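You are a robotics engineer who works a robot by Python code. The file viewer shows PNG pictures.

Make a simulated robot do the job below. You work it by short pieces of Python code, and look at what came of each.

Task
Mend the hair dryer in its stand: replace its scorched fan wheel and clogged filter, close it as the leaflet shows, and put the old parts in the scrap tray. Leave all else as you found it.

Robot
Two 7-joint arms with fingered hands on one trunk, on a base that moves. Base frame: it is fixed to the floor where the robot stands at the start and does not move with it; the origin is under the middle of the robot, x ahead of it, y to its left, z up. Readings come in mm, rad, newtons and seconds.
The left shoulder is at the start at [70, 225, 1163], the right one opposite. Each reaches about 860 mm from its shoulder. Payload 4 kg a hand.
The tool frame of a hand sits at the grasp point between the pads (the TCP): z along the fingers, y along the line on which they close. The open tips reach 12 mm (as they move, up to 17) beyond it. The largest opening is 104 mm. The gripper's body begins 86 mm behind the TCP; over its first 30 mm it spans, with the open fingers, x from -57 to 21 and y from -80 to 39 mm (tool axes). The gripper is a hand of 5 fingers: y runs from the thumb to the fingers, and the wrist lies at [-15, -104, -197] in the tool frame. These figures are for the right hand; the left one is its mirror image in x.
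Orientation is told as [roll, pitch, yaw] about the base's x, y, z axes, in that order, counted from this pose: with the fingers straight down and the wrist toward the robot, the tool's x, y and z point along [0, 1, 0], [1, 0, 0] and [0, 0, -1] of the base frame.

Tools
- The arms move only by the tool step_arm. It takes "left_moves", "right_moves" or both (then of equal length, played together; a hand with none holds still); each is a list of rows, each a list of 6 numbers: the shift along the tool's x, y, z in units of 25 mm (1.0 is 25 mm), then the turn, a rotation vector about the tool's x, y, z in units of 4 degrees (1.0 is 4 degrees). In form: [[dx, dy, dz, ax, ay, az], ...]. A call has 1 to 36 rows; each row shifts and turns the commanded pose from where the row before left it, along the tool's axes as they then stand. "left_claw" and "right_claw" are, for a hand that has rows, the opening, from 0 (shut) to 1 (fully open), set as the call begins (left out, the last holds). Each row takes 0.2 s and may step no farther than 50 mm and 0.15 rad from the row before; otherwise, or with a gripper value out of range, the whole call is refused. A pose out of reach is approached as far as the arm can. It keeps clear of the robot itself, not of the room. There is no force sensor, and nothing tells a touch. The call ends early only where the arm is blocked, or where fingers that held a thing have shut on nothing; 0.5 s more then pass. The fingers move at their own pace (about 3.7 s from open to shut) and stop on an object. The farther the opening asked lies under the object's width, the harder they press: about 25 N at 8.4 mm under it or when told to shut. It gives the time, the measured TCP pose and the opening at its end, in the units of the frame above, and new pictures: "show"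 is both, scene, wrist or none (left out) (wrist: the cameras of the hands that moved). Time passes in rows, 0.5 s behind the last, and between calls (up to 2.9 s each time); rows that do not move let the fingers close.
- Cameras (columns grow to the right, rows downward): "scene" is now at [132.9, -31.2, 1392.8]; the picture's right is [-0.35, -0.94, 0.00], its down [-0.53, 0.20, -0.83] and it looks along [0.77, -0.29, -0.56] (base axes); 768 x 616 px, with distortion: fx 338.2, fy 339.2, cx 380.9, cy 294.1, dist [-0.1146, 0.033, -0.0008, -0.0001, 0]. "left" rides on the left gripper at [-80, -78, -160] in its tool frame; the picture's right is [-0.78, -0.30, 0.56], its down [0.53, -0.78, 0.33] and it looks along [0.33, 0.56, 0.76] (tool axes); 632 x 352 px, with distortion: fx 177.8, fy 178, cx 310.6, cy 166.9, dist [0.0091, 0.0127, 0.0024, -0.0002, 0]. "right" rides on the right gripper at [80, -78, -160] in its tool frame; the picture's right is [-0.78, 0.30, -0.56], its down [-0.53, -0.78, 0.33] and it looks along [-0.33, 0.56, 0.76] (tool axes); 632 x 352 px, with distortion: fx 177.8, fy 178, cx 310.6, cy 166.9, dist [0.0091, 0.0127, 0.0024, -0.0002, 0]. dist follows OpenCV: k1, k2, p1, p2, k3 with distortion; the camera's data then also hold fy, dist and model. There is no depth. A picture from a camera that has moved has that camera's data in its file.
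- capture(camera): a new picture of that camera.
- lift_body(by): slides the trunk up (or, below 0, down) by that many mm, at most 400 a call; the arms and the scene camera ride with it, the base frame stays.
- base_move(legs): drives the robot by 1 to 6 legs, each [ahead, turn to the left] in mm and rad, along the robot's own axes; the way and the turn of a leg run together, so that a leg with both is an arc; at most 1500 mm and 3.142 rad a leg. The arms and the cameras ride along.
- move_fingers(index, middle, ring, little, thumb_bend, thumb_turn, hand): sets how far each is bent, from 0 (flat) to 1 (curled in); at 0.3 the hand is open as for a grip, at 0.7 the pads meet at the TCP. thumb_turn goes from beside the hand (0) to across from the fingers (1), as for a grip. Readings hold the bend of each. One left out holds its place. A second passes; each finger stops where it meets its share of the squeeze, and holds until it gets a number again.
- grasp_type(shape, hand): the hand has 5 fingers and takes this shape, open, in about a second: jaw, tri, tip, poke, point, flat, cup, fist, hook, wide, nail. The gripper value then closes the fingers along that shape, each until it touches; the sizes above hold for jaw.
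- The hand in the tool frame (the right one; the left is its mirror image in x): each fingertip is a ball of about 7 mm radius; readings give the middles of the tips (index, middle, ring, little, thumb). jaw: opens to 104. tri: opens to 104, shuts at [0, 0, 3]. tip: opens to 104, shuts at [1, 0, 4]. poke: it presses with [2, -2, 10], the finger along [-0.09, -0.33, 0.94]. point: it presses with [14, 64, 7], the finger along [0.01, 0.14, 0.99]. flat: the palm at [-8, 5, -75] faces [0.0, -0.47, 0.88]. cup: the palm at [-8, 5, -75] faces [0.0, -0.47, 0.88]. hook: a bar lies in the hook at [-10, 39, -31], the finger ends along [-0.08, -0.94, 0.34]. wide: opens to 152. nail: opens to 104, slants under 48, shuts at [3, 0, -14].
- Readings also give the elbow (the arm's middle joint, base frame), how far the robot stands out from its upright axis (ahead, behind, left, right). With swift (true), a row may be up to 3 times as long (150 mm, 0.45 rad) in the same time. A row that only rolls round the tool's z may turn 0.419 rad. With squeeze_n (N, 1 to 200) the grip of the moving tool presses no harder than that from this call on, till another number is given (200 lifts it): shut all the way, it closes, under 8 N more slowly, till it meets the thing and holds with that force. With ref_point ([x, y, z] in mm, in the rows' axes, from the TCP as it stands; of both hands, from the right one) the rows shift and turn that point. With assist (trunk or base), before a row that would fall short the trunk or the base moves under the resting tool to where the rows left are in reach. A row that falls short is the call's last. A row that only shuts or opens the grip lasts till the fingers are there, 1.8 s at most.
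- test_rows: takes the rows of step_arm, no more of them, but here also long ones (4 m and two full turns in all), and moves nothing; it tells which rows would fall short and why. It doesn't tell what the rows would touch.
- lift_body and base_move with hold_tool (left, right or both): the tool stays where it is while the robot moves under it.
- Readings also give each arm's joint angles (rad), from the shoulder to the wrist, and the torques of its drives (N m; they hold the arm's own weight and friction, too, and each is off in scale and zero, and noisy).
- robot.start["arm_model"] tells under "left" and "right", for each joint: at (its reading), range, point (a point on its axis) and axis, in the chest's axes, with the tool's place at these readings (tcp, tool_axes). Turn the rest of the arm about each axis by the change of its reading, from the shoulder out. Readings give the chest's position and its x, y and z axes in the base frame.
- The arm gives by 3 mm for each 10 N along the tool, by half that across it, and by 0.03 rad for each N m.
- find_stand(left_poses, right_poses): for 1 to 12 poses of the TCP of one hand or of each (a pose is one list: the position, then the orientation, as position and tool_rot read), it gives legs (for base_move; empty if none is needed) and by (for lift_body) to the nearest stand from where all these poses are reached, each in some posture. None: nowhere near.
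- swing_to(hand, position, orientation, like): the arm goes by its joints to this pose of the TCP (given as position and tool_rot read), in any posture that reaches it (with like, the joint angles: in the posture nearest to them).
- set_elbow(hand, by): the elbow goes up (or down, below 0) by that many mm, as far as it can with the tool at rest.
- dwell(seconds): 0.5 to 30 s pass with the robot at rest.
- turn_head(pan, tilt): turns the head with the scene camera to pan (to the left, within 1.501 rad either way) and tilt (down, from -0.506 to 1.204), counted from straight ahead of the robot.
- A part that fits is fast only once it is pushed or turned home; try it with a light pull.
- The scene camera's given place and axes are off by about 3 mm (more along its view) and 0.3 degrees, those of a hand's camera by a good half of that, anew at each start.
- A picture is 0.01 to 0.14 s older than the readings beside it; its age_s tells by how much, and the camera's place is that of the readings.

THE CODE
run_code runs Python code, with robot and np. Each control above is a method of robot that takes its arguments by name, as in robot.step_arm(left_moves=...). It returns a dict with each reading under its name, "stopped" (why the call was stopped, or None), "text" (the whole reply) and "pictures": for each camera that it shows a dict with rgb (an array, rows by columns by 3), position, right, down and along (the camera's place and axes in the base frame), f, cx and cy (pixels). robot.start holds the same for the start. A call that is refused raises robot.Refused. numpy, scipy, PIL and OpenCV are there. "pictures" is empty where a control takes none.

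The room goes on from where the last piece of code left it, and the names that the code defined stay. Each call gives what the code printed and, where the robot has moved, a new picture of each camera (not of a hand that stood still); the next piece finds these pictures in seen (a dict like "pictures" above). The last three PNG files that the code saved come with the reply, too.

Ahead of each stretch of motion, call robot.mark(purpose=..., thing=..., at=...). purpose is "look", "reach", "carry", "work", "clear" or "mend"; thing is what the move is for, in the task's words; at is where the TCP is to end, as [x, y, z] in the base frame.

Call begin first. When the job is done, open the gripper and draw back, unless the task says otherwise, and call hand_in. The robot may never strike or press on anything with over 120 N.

Request:
begin()

```text
The code runs in /workdir/runs/start0.
time_s: 0.0
left_position: [593.0, 128.7, 1068.5]
left_tool_rot: [-0.001, 0.002, -0.002]
left_width: 103.5
left_shape: jaw
left_bend: [0.3, 0.3, 0.3, 0.3, 0.3, 0.97]
left_fingertips: [[-6.1, 57.7, 2.3], [11.1, 59.1, 3.9], [27.8, 60.1, 0.4], [43.1, 57.4, -19.2], [-0.1, -59.1, 1.9]]
left_joint angles: [1.138, 0.335, -0.609, 1.761, 0.579, -1.957, 0.695]
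left_joint torques: [16.26, 1.12, 4.23, 3.34, -0.74, 0.77, 0.05]
left_elbow: [362.6, 324.0, 1046.0]
right_position: [467.1, -346.1, 1082.8]
right_tool_rot: [0.0, -0.001, 0.0]
right_width: 103.6
right_shape: jaw
right_bend: [0.3, 0.3, 0.3, 0.3, 0.3, 0.97]
right_fingertips: [[6.3, 57.8, 2.4], [-11.1, 59.5, 3.3], [-28.6, 59.5, 0.1], [-43.8, 57.3, -18.9], [-0.1, -59.5, 2.4]]
right_joint angles: [-0.026, 2.094, 0.138, 2.142, 1.632, -0.86, 0.766]
right_joint torques: [6.58, 12.24, 5.09, -1.84, -0.26, 0.56, 0.04]
right_elbow: [91.9, -510.3, 1330.1]
trunk travel left (down, up): [-658.0, 282.0]
robot x, y, heading: [1.4, 0.0, 0.001]
stands out: [669.0, 270.0, 396.0, 590.0]
chest position: [-0.1, 0.2, 1162.2]
chest axes: [[1.0, 0.0, -0.0002], [0.0, 1.0, 0.0001], [0.0002, -0.0001, 1.0]]
head pan, tilt: [-0.36, 0.6]
at 0 s; pictures: scene, right, left
```

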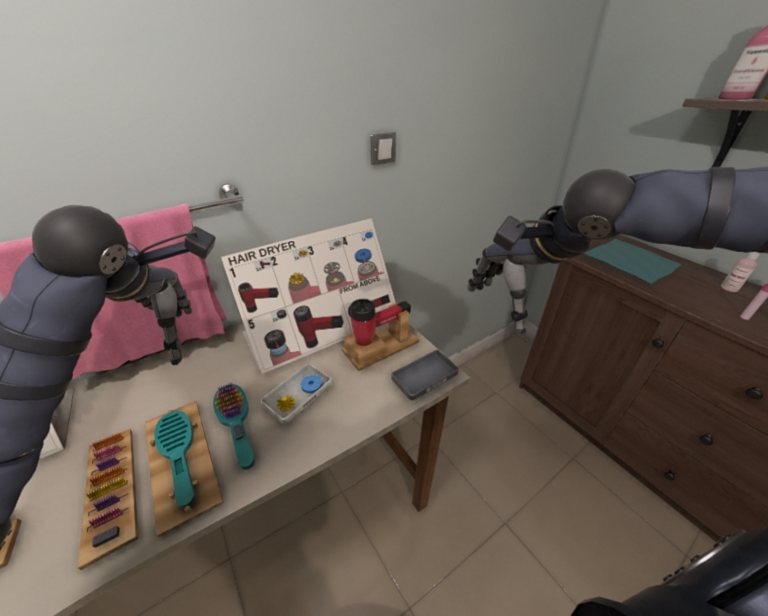

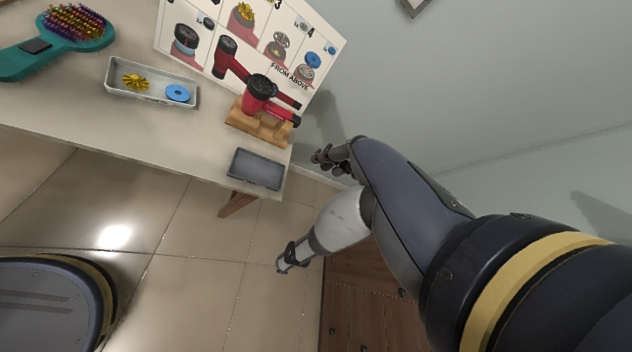

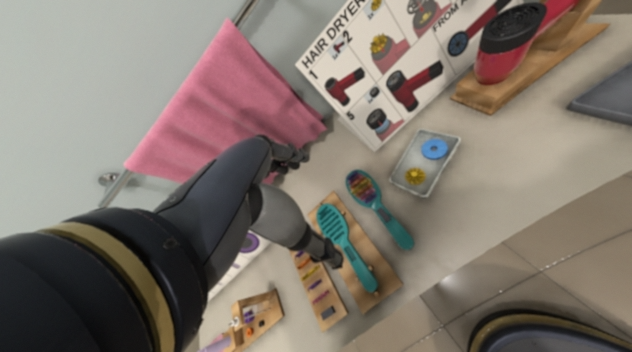

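```python
from PIL import Image
import cv2, os
print(robot.start.keys())
P=robot.start['pictures']
for k,v in P.items():
    print(k,{a:(b if a!='rgb' else b.shape) for a,b in v.items()})
def crop(p,box,s,name):
    im=Image.fromarray(p['rgb']).crop(box)
    im=im.resize((int(im.width*s),int(im.height*s)),Image.BICUBIC); im.save(name)
crop(P['scene'],(210,205,480,435),5,'a.png')
crop(P['right'],(90,0,360,200),5,'b.png')
crop(P['left'],(280,0,632,210),4,'c.png')
print(robot.start['arm_model'])
```

```text
dict_keys(['stopped', 'text', 'time_s', 'left_position', 'left_tool_rot', 'left_width', 'left_shape', 'left_bend', 'left_fingertips', 'left_joint angles', 'left_joint torques', 'left_elbow', 'right_position', 'right_tool_rot', 'right_width', 'right_shape', 'right_bend', 'right_fingertips', 'right_joint angles', 'right_joint torques', 'right_elbow', 'trunk travel left (down, up)', 'robot x, y, heading', 'stands out', 'chest position', 'chest axes', 'head pan, tilt', 'pictures', 'arm_model'])
scene {'position': array([ 132.9,  -31.2, 1392.8]), 'right': array([-0.3522, -0.9359,  0.    ]), 'down': array([-0.5287,  0.199 , -0.8251]), 'along': array([ 0.7723, -0.2906, -0.5649]), 'f': 338.2, 'cx': 380.9, 'cy': 294.1, 'fy': 339.2, 'dist': array([-1.146e-01,  3.300e-02, -8.000e-04, -1.000e-04,  0.000e+00]), 'model': 'radial', 'age_s': 0.025, 'rgb': (616, 768, 3)}
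right {'position': array([ 388.2, -264. , 1244.2]), 'right': array([ 0.2963, -0.7758,  0.5571]), 'down': array([-0.7764, -0.5353, -0.3326]), 'along': array([ 0.5561, -0.334 , -0.761 ]), 'f': 177.8, 'cx': 310.6, 'cy': 166.9, 'fy': 178.0, 'dist': array([ 0.0091,  0.0127,  0.0024, -0.0002,  0.    ]), 'model': 'radial', 'age_s': 0.043, 'rgb': (352, 632, 3)}
left {'position': array([ 516.8,   48. , 1229.5]), 'right': array([-0.2961, -0.7766, -0.556 ]), 'down': array([-0.778 ,  0.5339, -0.3313]), 'along': array([ 0.5542,  0.3345, -0.7623]), 'f': 177.8, 'cx': 310.6, 'cy': 166.9, 'fy': 178.0, 'dist': array([ 0.0091,  0.0127,  0.0024, -0.0002,  0.    ]), 'model': 'radial', 'age_s': 0.037, 'rgb': (352, 632, 3)}
{'left': {'at': [1.13813, 0.33458, -0.60947, 1.76086, 0.57997, -1.95599, 0.69499], 'range': [[-1.15192, 2.96706], [-0.40143, 2.56563], [-2.56563, 2.56563], [0.03491, 2.51327], [-2.86234, 2.86234], [-2.00713, 2.00713], [-3.00197, 3.00197]], 'point': [[69.8, 155.1, 0.1], [69.8, 225.1, 0.1], [154.7, 257.6, -39.1], [363.1, 322.6, -117.3], [415.9, 268.2, -50.3], [488.2, 143.2, 103.3], [521.3, 143.2, 59.3]], 'axis': [[0.0, -1.0, 0.0001], [0.4192, 0.0001, 0.9079], [-0.8576, -0.3283, 0.396], [0.0044, -0.7745, -0.6325], [-0.3431, 0.593, -0.7285], [-0.5111, -0.7686, -0.3849], [-0.6014, -0.0002, 0.799]], 'slides': [False, False, False, False, False, False, False], 'tcp': [592.6, 128.2, -94.0], 'tool_axes': [[-0.0007, 1.0, -0.0003], [1.0, 0.0007, -0.0005], [-0.0005, -0.0003, -1.0]]}, 'right': {'at': [-0.02618, 2.09352, 0.13736, 2.14117, 1.63153, -0.8608, 0.7655], 'range': [[-1.15192, 2.96706], [-0.40143, 2.56563], [-2.56563, 2.56563], [0.03491, 2.51327], [-2.86234, 2.86234], [-2.00713, 2.00713], [-3.00197, 3.00197]], 'point': [[69.8, -154.9, 0.1], [69.8, -224.9, 0.1], [71.1, -310.7, 49.5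], [93.9, -509.4, 166.7], [187.1, -471.1, 157.1], [361.9, -360.4, 116.8], [395.0, -360.4, 72.9]], 'axis': [[0.0, -1.0, 0.0001], [-0.9997, 0.0, 0.026], [0.013, -0.8664, 0.4992], [-0.1147, 0.4947, 0.8615], [0.8291, 0.5254, -0.1913], [0.5532, -0.7211, 0.4172], [0.602, -0.0002, -0.7985]], 'slides': [False, False, False, False, False, False, False], 'tcp': [466.4, -345.4, -80.4], 'tool_axes': [[0.0001, 1.0, -0.0001], [1.0, -0.0001, 0.0002], [0.0002, -0.0001, -1.0]]}}
at 0 s; pictures: a.png, b.png, c.png
```

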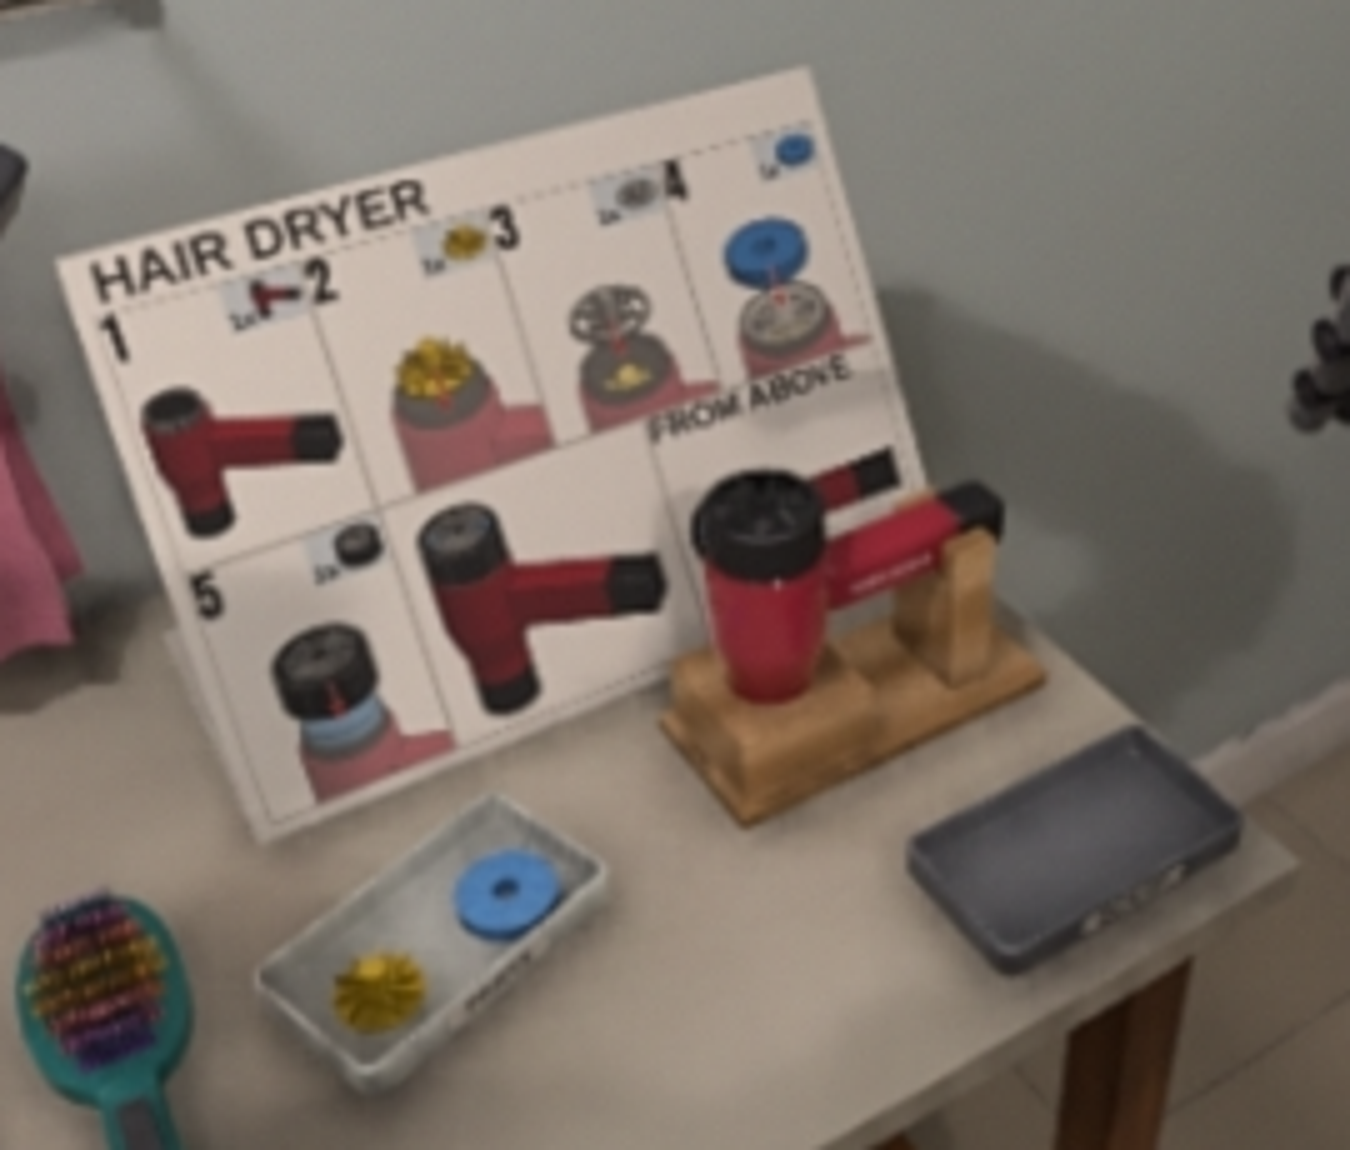

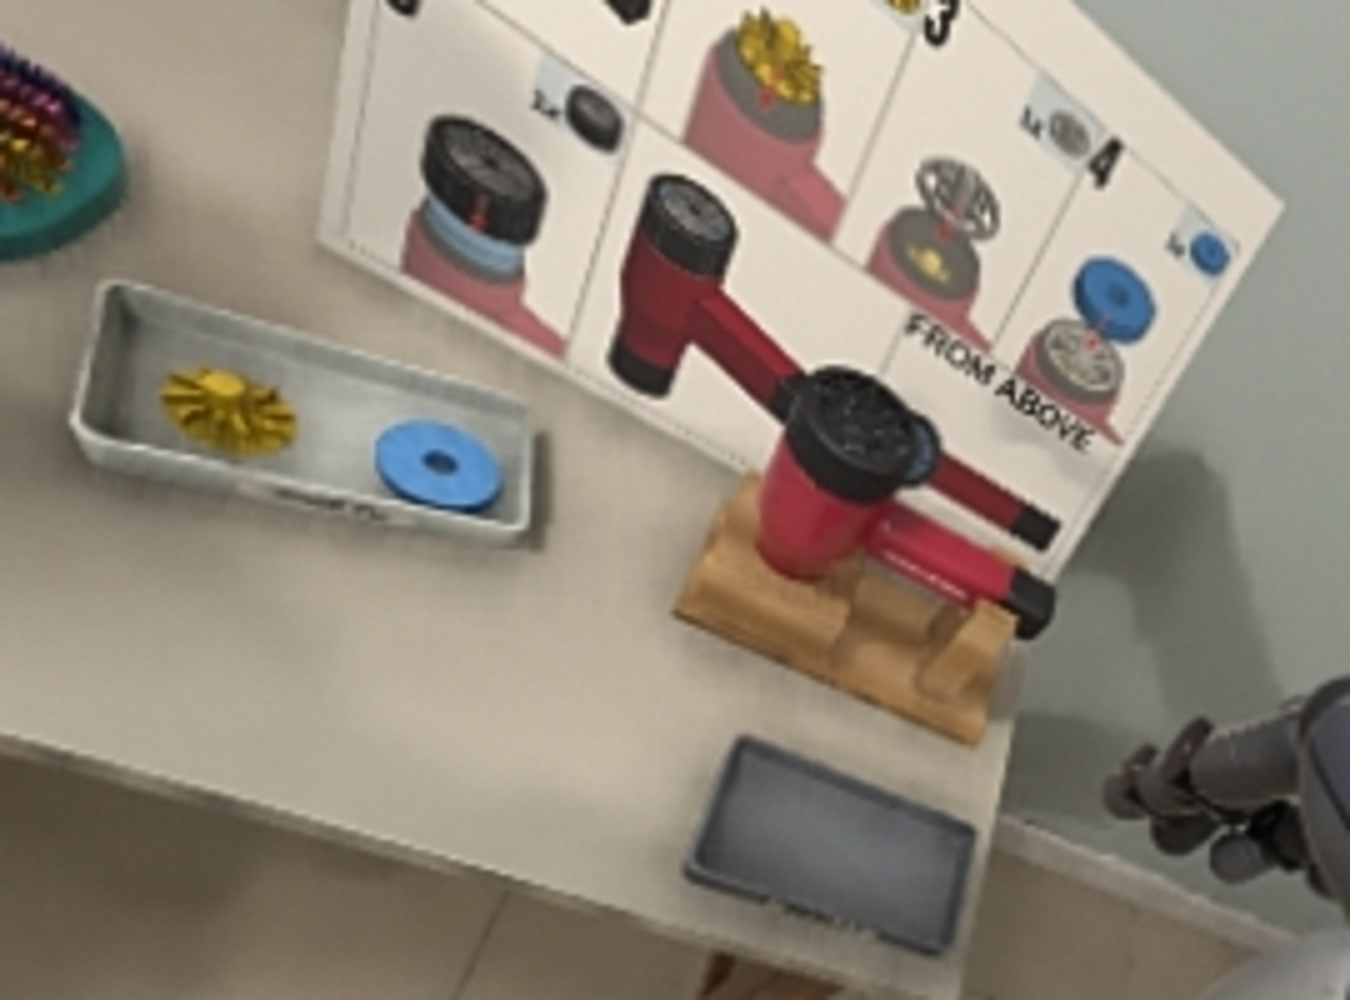

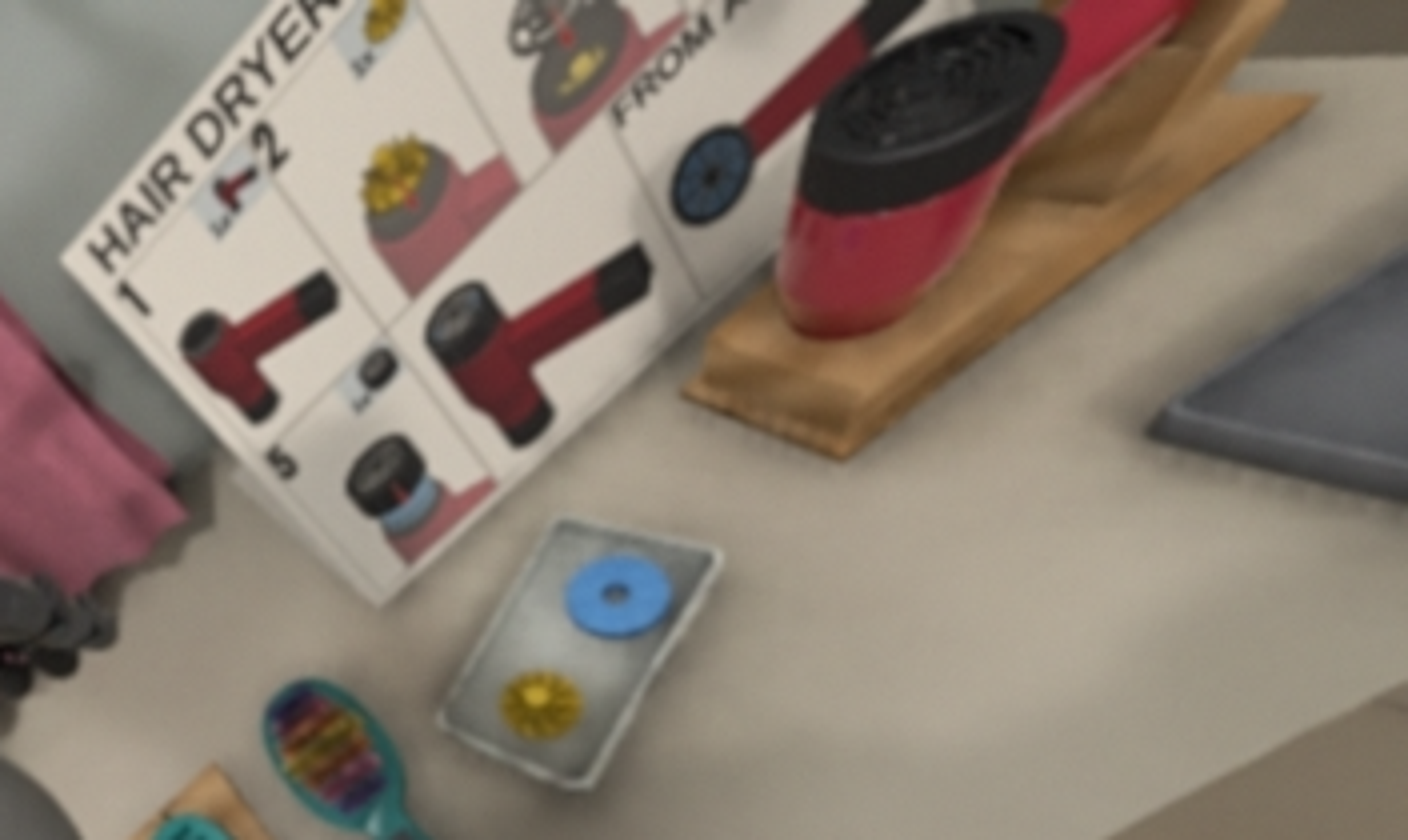

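```python
from scipy.spatial.transform import Rotation as Rot
def K(p): return np.array([[p['f'],0,p['cx']],[0,p.get('fy',p['f']),p['cy']],[0,0,1.]])
def RC(p): return np.array([p['right'],p['down'],p['along']]).T
def ray(p,uv):
    n=cv2.undistortPointsIter(np.array([[uv]],float),K(p),np.array(p['dist'],float),None,None,(cv2.TERM_CRITERIA_COUNT|cv2.TERM_CRITERIA_EPS,100,1e-9))[0,0]
    d=RC(p)@np.array([n[0],n[1],1]); return np.array(p['position'],float),d/np.linalg.norm(d)
def proj(p,X):
    X=np.atleast_2d(np.array(X,float)); c=(X-p['position'])@RC(p)
    return cv2.projectPoints(c,np.zeros(3),np.zeros(3),K(p),np.array(p['dist'],float))[0][:,0]
def tri(obs):
    A=np.zeros((3,3));b=np.zeros(3);rs=[]
    for p,uv in obs:
        o,d=ray(p,uv);M=np.eye(3)-np.outer(d,d);A+=M;b+=M@o;rs.append((o,M))
    X=np.linalg.solve(A,b);return X.round(1),[round(float(np.linalg.norm(M@(X-o))),1) for o,M in rs]
def onz(p,uv,z):
    o,d=ray(p,uv);return (o+d*(z-o[2])/d[2]).round(1)
S0,R0,L0=P['scene'],P['right'],P['left']
def un(box,s): return lambda x,y:(box[0]+(x+.5)/s-.5,box[1]+(y+.5)/s-.5)
a=un((210,205),5);b=un((90,0),5);c=un((280,0),4)
pts={'filter hole':(a(507,887),b(438,461),c(617,594)),
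'fan hub':(a(374,967),b(226,383),c(537,694)),
'stand corner FL':(a(746,826),b(673,614),c(843,461)),
'stand FR':(a(1045,680),b(978,745),c(1320,98)),
'leaflet BL':(a(263,842),b(318,240),c(379,606)),
'cap top':(a(759,508),b(852,418),c(940,88)),
'box rim BR':(a(497,797),b(534,401),c(557,519)),
'box rim FR':(a(607,870),b(527,533),c(722,552)),
'box rim FL':(a(367,1075),b(73,425),c(586,787)),
'box rim BL':(a(257,978),b(107,283),c(440,718)),
}
for k,(s,r,l) in pts.items(): print(k,tri([(S0,s),(R0,r),(L0,l)]))
for k,s,r in [('table corner',a(1298,860),b(958,1000)),('tray FR',a(1240,820),b(945,950)),('tray FL',a(1010,960),b(688,870)),('tray BL',a(908,850),b(742,737)),('tray BR',a(1135,728),b(978,822)),('leaflet TR',a(808,66),b(1284,205))]:
    print(k,tri([(S0,s),(R0,r)]))
print('leaflet TL',tri([(S0,a(56,257)),(L0,c(60,260))]))
```

```text
filter hole (array([687.7, -58.5, 780.7]), [6.0, 4.3, 4.7])
fan hub (array([656. ,   6.8, 788.6]), [5.8, 4.2, 4.8])
stand corner FL (array([ 698.5, -178.8,  765.3]), [6.5, 4.9, 4.4])
stand FR (array([ 742.7, -367. ,  766.3]), [3.7, 3.8, 2.7])
leaflet BL (array([764.2,  49.4, 773.8]), [5.9, 4.3, 5.6])
cap top (array([ 744.5, -208.4,  923. ]), [4.1, 3.9, 3.2])
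box rim BR (array([748.9, -64.1, 781.4]), [7.6, 3.6, 4.4])
box rim FR (array([ 680.2, -106.4,  781.6]), [4.7, 4.1, 3.8])
box rim FL (array([601. ,  16.9, 789.2]), [5.5, 4.1, 4.4])
box rim BL (array([669.5,  57.4, 786.6]), [5.7, 5.4, 6.1])
table corner (array([ 572.2, -420.3,  779.3]), [2.3, 2.3])
tray FR (array([ 583.2, -391.8,  806.6]), [0.9, 0.9])
tray FL (array([ 555.5, -260.8,  797. ]), [1.1, 1.1])
tray BL (array([ 635. , -244.8,  792.3]), [1.5, 1.5])
tray BR (array([ 667.9, -380.6,  796. ]), [3.0, 3.0])
leaflet TR (array([ 979.9, -320.7, 1035.7]), [1.8, 1.8])
leaflet TL (array([1007.4,   93.3,  981.9]), [2.0, 2.0])
at 0 s; pictures: none, as the robot has not moved
```

```python
for k,uv,z in [('table front L',(60,614),768),('table front M',(300,470),768),('table FR',(469,377),768),('table back',(235,323),768),('table BR',(408,325),768),('leg',(421,510),0),('dresser far',(521,386),0),('dresser near',(720,540),0),('wall foot',(460,362),0),('wall foot2',(525,332),0)]:
    print(k,onz(S0,uv,z))
print('towel corner',tri([(S0,(224,333)),(L0,(326,130))]),tri([(S0,(187,205)),(L0,(226,18))]))
r=robot.find_stand(right_poses=[[744,-208,900,0,0,1.0],[656,7,785,0,0,0.6],[610,-320,790,0,0,1.0],[744,-208,1000,0,0,1.0]],left_poses=[[744,-208,910,0,0,-1.0],[744,-208,1000,0,0,-1.0]])
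print(r)
```

```text
table front L [391.3 362.  768. ]
table front M [488.7  -0.8 768. ]
table FR [ 577.7 -427.9  768. ]
table back [997.6 105.7 768. ]
table BR [ 811.9 -370.4  768. ]
leg [ 601.  -373.2    0. ]
dresser far [  964.5 -1141.8     0. ]
dresser near [   79.6 -1358.3     0. ]
wall foot [1240.1 -928.7    0. ]
wall foot2 [ 1312.4 -1458.5     0. ]
towel corner (array([913. , 132.6, 804. ]), [5.1, 5.1]) (array([ 884.5,  115.6, 1166.9]), [3.2, 3.2])
{'stopped': None, 'text': 'legs: [[0.0, -0.321], [237.2, 0.0], [0.0, 0.321]]\nby: 0.0', 'legs': [[0.0, -0.321], [237.2, 0.0], [0.0, 0.321]], 'by': 0.0, 'pictures': {}}
at 0 s; pictures: scene
```

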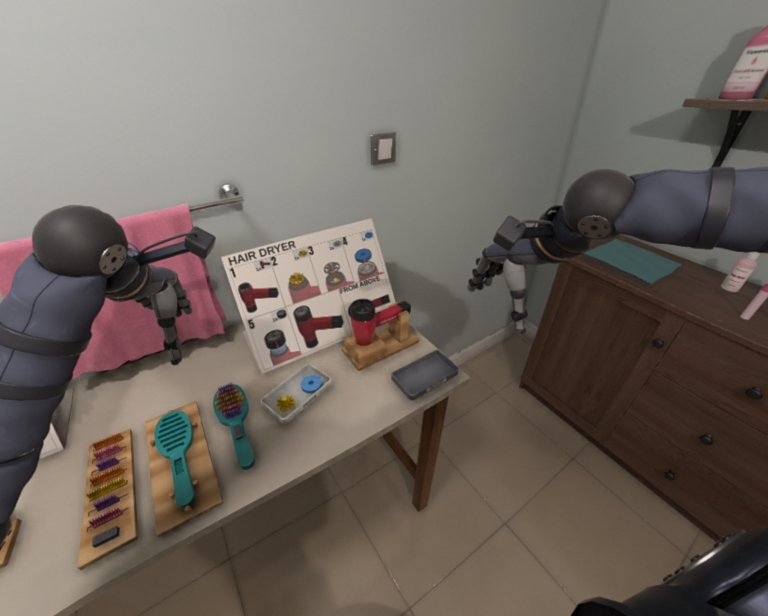

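```python
from scipy.optimize import least_squares
AM=robot.start['arm_model']
RD=np.array([[0,1,0],[1,0,0],[0,0,-1.]]).T
def Rrpy(rpy): return Rot.from_euler('xyz',rpy).as_matrix()@RD
def rpyR(R): return Rot.from_matrix(R@RD.T).as_euler('xyz')
def fk(h,q):
    m=AM[h];R=np.eye(3);t=np.zeros(3);pts=[]
    for i in range(7):
        p=np.array(m['point'][i]);ax=np.array(m['axis'][i]);ax/=np.linalg.norm(ax)
        pts.append(R@p+t)
        Ri=Rot.from_rotvec(ax*(q[i]-m['at'][i])).as_matrix()
        t=R@(p-Ri@p)+t;R=R@Ri
    return R@np.array(m['tcp'])+t,R@np.array(m['tool_axes']).T,pts
def ik(h,X,R,chest,Rc,q0):
    Xc=Rc.T@(np.array(X)-chest);Rt=Rc.T@R;rg=np.array(AM[h]['range'])
    def f(q):
        x,r,_=fk(h,q);return np.r_[x-Xc,200*Rot.from_matrix(r@Rt.T).as_rotvec(),0.5*(q-q0)]
    s=least_squares(f,np.clip(q0,rg[:,0]+1e-3,rg[:,1]-1e-3),bounds=(rg[:,0],rg[:,1]))
    return s.x,np.linalg.norm(s.fun[:6]),Rc@fk(h,s.x)[2][3]+chest
for d,th in [(190,-0.25),(220,-0.3)]:
    bx,by=d/th*np.sin(th),d/th*(1-np.cos(th))
    chest=np.array([bx,by,1162]);Rc=Rot.from_euler('z',th).as_matrix()
    print('base',chest,th)
    for h,poses in [('right',[[744,-208,900,1.0],[744,-208,900,1.4],[744,-208,1000,1.0],[656,7,785,0.6],[656,7,785,1.0],[656,7,785,1.5],[688,-58,775,1.0],[688,-58,775,2.0],[610,-320,790,1.0]]),('left',[[744,-208,910,-0.3],[744,-208,910,-1.0],[744,-208,1000,-1.0]])]:
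        for p in poses:
            q,e,el=ik(h,p[:3],Rrpy([0,0,p[3]]),chest,Rc,np.array(AM[h]['at']))
            print(h,p,q.round(2),round(e,1),el.round())
```

```text
base [ 188.02700903  -23.6265595  1162.        ] -0.25
right [744, -208, 900, 1.0] [-1.15  2.57  0.81  1.72  2.35 -0.31 -0.69] 56.2 [ 416. -487. 1265.]
right [744, -208, 900, 1.4] [-1.15  2.57  0.81  1.66  2.69 -0.5  -1.34] 73.7 [ 416. -487. 1265.]
right [744, -208, 1000, 1.0] [-1.15  2.57  1.06  1.6   2.25 -0.64 -0.54] 25.1 [ 416. -484. 1270.]
right [656, 7, 785, 0.6] [-1.15  2.57  0.68  2.18  2.86  0.25 -0.9 ] 209.1 [ 415. -488. 1263.]
right [656, 7, 785, 1.0] [-1.15  2.57  0.72  2.16  2.86  0.12 -1.18] 204.0 [ 415. -488. 1264.]
right [656, 7, 785, 1.5] [-1.15  2.57  0.77  2.13  2.41 -0.08 -1.08] 209.1 [ 416. -487. 1265.]
right [688, -58, 775, 1.0] [-1.15  2.57  0.67  2.06  2.86  0.08 -1.21] 178.9 [ 415. -488. 1263.]
right [688, -58, 775, 2.0] [-1.15  2.57  0.73  2.    2.75 -0.32 -1.87] 203.7 [ 416. -488. 1264.]
right [610, -320, 790, 1.0] [ 0.54  0.81 -0.71  1.78  1.34 -1.15 -0.68] 0.0 [ 273. -516.  967.]
left [744, -208, 910, -0.3] [ 0.94  0.05 -0.93  1.57  0.29 -1.68  0.9 ] 0.0 [577. 110. 978.]
left [744, -208, 910, -1.0] [ 0.93  0.15 -0.81  1.54  0.7  -1.42  0.17] 0.0 [582. 143. 975.]
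left [744, -208, 1000, -1.0] [ 1.07  0.1  -0.74  1.55  0.76 -1.59  0.19] 0.0 [ 604.  123. 1018.]
base [ 216.71481822  -32.75324131 1162.        ] -0.3
right [744, -208, 900, 1.0] [-1.15  2.57  0.84  1.81  2.21 -0.29 -0.57] 61.9 [ 421. -506. 1266.]
right [744, -208, 900, 1.4] [-1.15  2.57  0.84  1.75  2.63 -0.46 -1.28] 78.2 [ 421. -506. 1266.]
right [744, -208, 1000, 1.0] [-1.15  2.57  1.09  1.7   2.17 -0.6  -0.46] 30.3 [ 422. -504. 1270.]
right [656, 7, 785, 0.6] [-1.15  2.57  0.69  2.24  2.86  0.26 -0.93] 221.5 [ 421. -508. 1264.]
right [656, 7, 785, 1.0] [-1.15  2.57  0.73  2.22  2.86  0.13 -1.2 ] 216.3 [ 421. -508. 1264.]
right [656, 7, 785, 1.5] [-1.15  2.57  0.79  2.19  2.22 -0.07 -0.91] 220.8 [ 421. -507. 1265.]
right [688, -58, 775, 1.0] [-1.15  2.57  0.69  2.13  2.86  0.09 -1.24] 189.4 [ 420. -508. 1263.]
right [688, -58, 775, 2.0] [-1.15  2.57  0.75  2.06  2.7  -0.3  -1.84] 212.8 [ 421. -507. 1265.]
right [610, -320, 790, 1.0] [ 0.53  0.8  -0.74  1.85  1.31 -1.15 -0.65] 0.0 [ 276. -525.  963.]
left [744, -208, 910, -0.3] [ 0.89  0.13 -0.92  1.74  0.28 -1.77  0.96] 0.0 [609. 110. 963.]
left [744, -208, 910, -1.0] [ 0.87  0.24 -0.81  1.72  0.68 -1.48  0.26] 0.0 [613. 149. 963.]
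left [744, -208, 1000, -1.0] [ 1.02  0.19 -0.72  1.73  0.77 -1.66  0.29] 0.0 [ 638.  123. 1004.]
at 0 s; pictures: none, as the robot has not moved
```

```python
for d,th in [(190,-0.15),(190,-0.25),(220,-0.2)]:
    bx,by=d/th*np.sin(th),d/th*(1-np.cos(th))
    chest=np.array([bx,by,1162]);Rc=Rot.from_euler('z',th).as_matrix()
    print('base',chest,th)
    for h,poses in [('right',[[744,-208,900,0.5],[744,-208,900,1.0],[744,-208,900,1.4],[744,-208,1000,1.0],[656,7,785,0.6],[656,7,785,1.0],[656,7,785,1.5],[688,-58,775,1.0],[688,-58,775,2.0],[610,-320,790,1.0]]),('left',[[744,-208,910,-0.3],[744,-208,910,-1.0],[744,-208,1000,-1.0]])]:
        for p in poses:
            q,e,el=ik(h,p[:3],Rrpy([0,0,p[3]]),chest,Rc,np.array([0.9,0.6,-0.8,1.6,0.9,-1.3,0]))
            print(h,p,q.round(2),round(e,1),el.round())
```

```text
base [ 189.28830113  -14.22330128 1162.        ] -0.15
right [744, -208, 900, 0.5] [ 0.86  0.56 -0.78  1.75  0.89 -1.34  0.18] 0.0 [ 425. -442.  986.]
right [744, -208, 900, 1.0] [ 0.91  0.53 -0.75  1.56  1.25 -1.36 -0.45] 0.0 [ 438. -437.  996.]
right [744, -208, 900, 1.4] [ 0.97  0.44 -0.71  1.35  1.41 -1.55 -0.92] 0.0 [ 462. -412. 1002.]
right [744, -208, 1000, 1.0] [ 1.09  0.51 -0.7   1.57  1.32 -1.54 -0.35] 0.0 [ 467. -435. 1039.]
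right [656, 7, 785, 0.6] [ 0.62  0.17 -1.07  1.77  0.39 -1.3   0.43] 0.0 [ 416. -316.  901.]
right [656, 7, 785, 1.0] [ 0.72  0.23 -1.09  1.69  0.75 -1.17 -0.01] 0.0 [ 434. -337.  923.]
right [656, 7, 785, 1.5] [ 0.79  0.18 -1.05  1.49  1.15 -1.24 -0.66] 0.0 [ 455. -324.  938.]
right [688, -58, 775, 1.0] [ 0.72  0.34 -1.02  1.62  0.9  -1.11 -0.19] 0.0 [ 426. -372.  932.]
right [688, -58, 775, 2.0] [ 0.87  0.11 -0.91  1.12  1.35 -1.56 -1.39] 0.0 [ 479. -306.  959.]
right [610, -320, 790, 1.0] [ 0.43  0.99 -0.65  1.84  1.42 -1.05 -0.68] 0.0 [ 276. -528.  995.]
left [744, -208, 910, -0.3] [ 0.99 -0.08 -0.99  1.43  0.3  -1.61  0.89] 0.0 [562. 112. 992.]
left [744, -208, 910, -1.0] [ 1.03  0.05 -0.96  1.4   0.77 -1.32  0.18] 0.0 [ 578.  154. 1002.]
left [744, -208, 1000, -1.0] [ 1.19  0.02 -0.91  1.41  0.87 -1.46  0.22] 0.0 [ 599.  143. 1052.]
base [ 188.02700903  -23.6265595  1162.        ] -0.25
right [744, -208, 900, 0.5] [ 0.92  0.4  -0.85  1.65  0.87 -1.33  0.14] 0.0 [ 419. -433.  986.]
right [744, -208, 900, 1.0] [ 0.97  0.37 -0.81  1.45  1.22 -1.37 -0.49] 0.0 [ 433. -427.  998.]
right [744, -208, 900, 1.4] [ 1.03  0.27 -0.76  1.22  1.37 -1.55 -0.96] 0.0 [ 456. -401. 1009.]
right [744, -208, 1000, 1.0] [ 1.14  0.34 -0.75  1.46  1.29 -1.53 -0.39] 0.0 [ 459. -427. 1044.]
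right [656, 7, 785, 0.6] [ 0.66  0.05 -1.13  1.66  0.4  -1.27  0.39] 0.0 [ 403. -310.  907.]
right [656, 7, 785, 1.0] [ 0.75  0.09 -1.14  1.57  0.77 -1.16 -0.06] 0.0 [ 421. -328.  926.]
right [656, 7, 785, 1.5] [ 0.81  0.03 -1.08  1.36  1.14 -1.25 -0.72] 0.0 [ 441. -312.  942.]
right [688, -58, 775, 1.0] [ 0.77  0.19 -1.06  1.51  0.9  -1.11 -0.24] 0.0 [ 416. -361.  933.]
right [688, -58, 775, 2.0] [ 0.91 -0.07 -0.93  0.95  1.3  -1.56 -1.47] 0.0 [ 468. -288.  971.]
right [610, -320, 790, 1.0] [ 0.55  0.82 -0.73  1.78  1.35 -1.14 -0.68] 0.0 [ 273. -518.  970.]
left [744, -208, 910, -0.3] [ 0.95  0.05 -0.94  1.57  0.29 -1.68  0.91] 0.0 [578. 111. 979.]
left [744, -208, 910, -1.0] [ 0.99  0.2  -0.92  1.54  0.77 -1.36  0.24] 0.0 [595. 157. 993.]
left [744, -208, 1000, -1.0] [ 1.16  0.18 -0.87  1.55  0.87 -1.51  0.27] 0.0 [ 617.  144. 1042.]
base [ 218.53626387  -21.92676437 1162.        ] -0.2
right [744, -208, 900, 0.5] [ 0.85  0.53 -0.81  1.83  0.87 -1.37  0.22] 0.0 [ 436. -452.  979.]
right [744, -208, 900, 1.0] [ 0.9   0.51 -0.79  1.65  1.23 -1.36 -0.39] 0.0 [ 448. -450.  990.]
right [744, -208, 900, 1.4] [ 0.95  0.42 -0.75  1.45  1.41 -1.54 -0.86] 0.0 [ 471. -427.  995.]
right [744, -208, 1000, 1.0] [ 1.08  0.48 -0.72  1.66  1.32 -1.54 -0.29] 0.0 [ 479. -449. 1034.]
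right [656, 7, 785, 0.6] [ 0.59  0.13 -1.13  1.81  0.34 -1.33  0.45] 0.0 [ 425. -320.  894.]
right [656, 7, 785, 1.0] [ 0.69  0.19 -1.14  1.74  0.7  -1.19  0.03] 0.0 [ 445. -342.  915.]
right [656, 7, 785, 1.5] [ 0.77  0.15 -1.11  1.55  1.11 -1.23 -0.6 ] 0.0 [ 467. -334.  933.]
right [688, -58, 775, 1.0] [ 0.71  0.31 -1.06  1.68  0.85 -1.13 -0.14] 0.0 [ 436. -380.  925.]
right [688, -58, 775, 2.0] [ 0.84  0.09 -0.97  1.21  1.34 -1.54 -1.33] 0.0 [ 488. -320.  951.]
right [610, -320, 790, 1.0] [ 0.44  1.   -0.71  1.92  1.39 -1.03 -0.64] 0.0 [ 281. -539.  996.]
left [744, -208, 910, -0.3] [ 0.93 -0.01 -0.98  1.61  0.26 -1.72  0.93] 0.0 [592. 111. 973.]
left [744, -208, 910, -1.0] [ 0.97  0.14 -0.95  1.59  0.73 -1.39  0.28] 0.0 [611. 160. 987.]
left [744, -208, 1000, -1.0] [ 1.15  0.12 -0.9   1.6   0.85 -1.54  0.33] 0.0 [ 635.  146. 1037.]
at 0 s; pictures: none, as the robot has not moved
```

```python
print('rail end',onz(S0,(241,200),1167),'leaflet TL',onz(S0,a(56,257),1036))
robot.mark(purpose='reach',thing='hair dryer',at=[784,-44,1068])
r=robot.base_move(legs=[[180,-0.25]])
print(r['text'])
```

```text
rail end [ 867.4    3.5 1167. ] leaflet TL [ 895.6   76.2 1036. ]
time_s: 2.1
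left_position: [783.3, -46.0, 1068.7]
left_tool_rot: [0.0, 0.0, -0.25]
left_width: 103.6
left_shape: jaw
left_bend: [0.3, 0.3, 0.3, 0.3, 0.3, 0.97]
left_fingertips: [[-6.1, 57.7, 2.3], [11.1, 59.1, 3.9], [27.8, 60.1, 0.4], [43.1, 57.4, -19.2], [-0.1, -59.1, 1.9]]
left_joint angles: [1.138, 0.335, -0.609, 1.761, 0.579, -1.957, 0.695]
left_joint torques: [16.49, 0.42, 4.18, 3.36, -0.79, 0.76, 0.07]
left_elbow: [608.6, 197.9, 1045.1]
right_position: [544.0, -472.8, 1082.7]
right_tool_rot: [0.0, 0.001, -0.252]
right_width: 103.6
right_shape: jaw
right_bend: [0.3, 0.3, 0.3, 0.3, 0.3, 0.97]
right_fingertips: [[6.3, 57.8, 2.4], [-11.1, 59.5, 3.3], [-28.6, 59.5, 0.1], [-43.8, 57.3, -18.9], [-0.1, -59.5, 2.4]]
right_joint angles: [-0.026, 2.093, 0.138, 2.14, 1.632, -0.86, 0.764]
right_joint torques: [6.85, 12.09, 5.37, -1.48, -0.33, 0.58, 0.11]
right_elbow: [144.1, -539.8, 1330.1]
trunk travel left (down, up): [-658.0, 282.0]
robot x, y, heading: [181.6, -21.4, -0.254]
stands out: [668.0, 270.0, 397.0, 590.0]
chest position: [177.8, -22.0, 1162.4]
chest axes: [[0.9684, -0.2495, 0.0007], [0.2495, 0.9684, -0.0003], [-0.0007, 0.0004, 1.0]]
head pan, tilt: [-0.36, 0.6]
at 2 s; pictures: scene, right, left
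```

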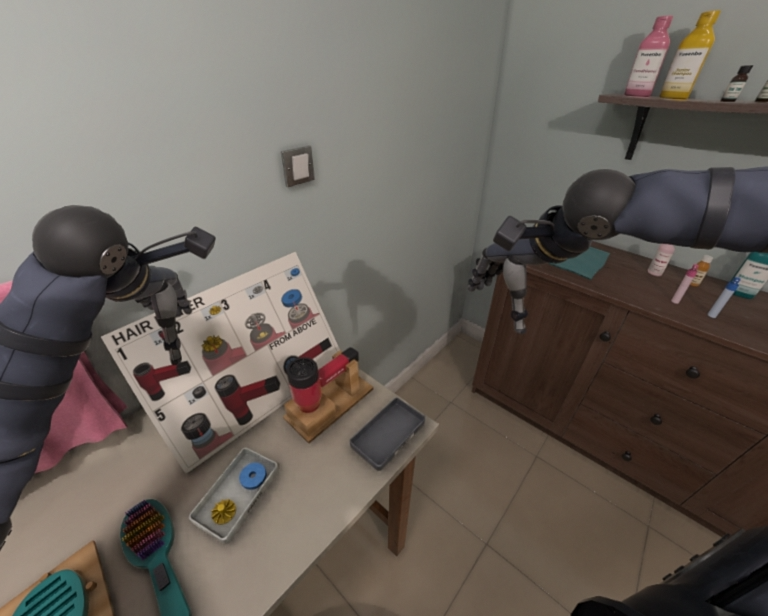

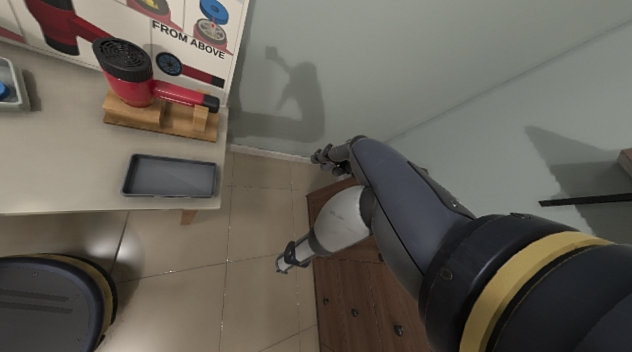

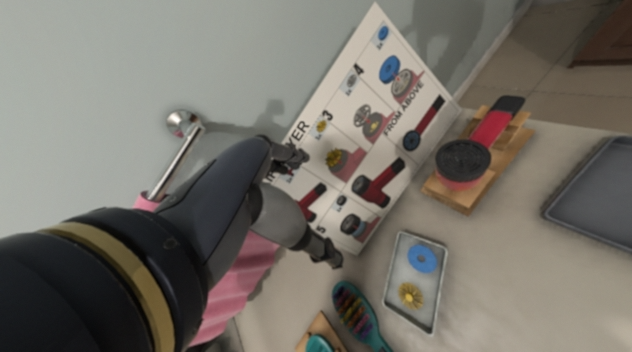

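```python
S1,R1,L1=seen['scene'],seen['right'],seen['left']
st=r
for v in (S1,R1,L1): print({a_:b_ for a_,b_ in v.items() if a_ in('position','right','down','along')})
crop(S1,(170,250,450,550),4.5,'a.png')
crop(R1,(0,0,260,220),5.5,'b.png')
crop(L1,(310,60,632,345),4.5,'c.png')
```

```text
{'position': array([ 298.4,  -85. , 1392.9]), 'right': array([-0.5746, -0.8185,  0.    ]), 'down': array([-0.4617,  0.3241, -0.8257]), 'along': array([ 0.6758, -0.4744, -0.5641])}
{'position': array([ 486.4, -374.8, 1242.5]), 'right': array([ 0.0924, -0.8245,  0.5583]), 'down': array([-0.886 , -0.324 , -0.3318]), 'along': array([ 0.4544, -0.4639, -0.7604])}
{'position': array([ 690.1, -103.3, 1230.2]), 'right': array([-0.4811, -0.6786, -0.555 ]), 'down': array([-0.6184,  0.7114, -0.3337]), 'along': array([ 0.6213,  0.1826, -0.762 ])}
at 2 s; pictures: a.png, b.png, c.png
```

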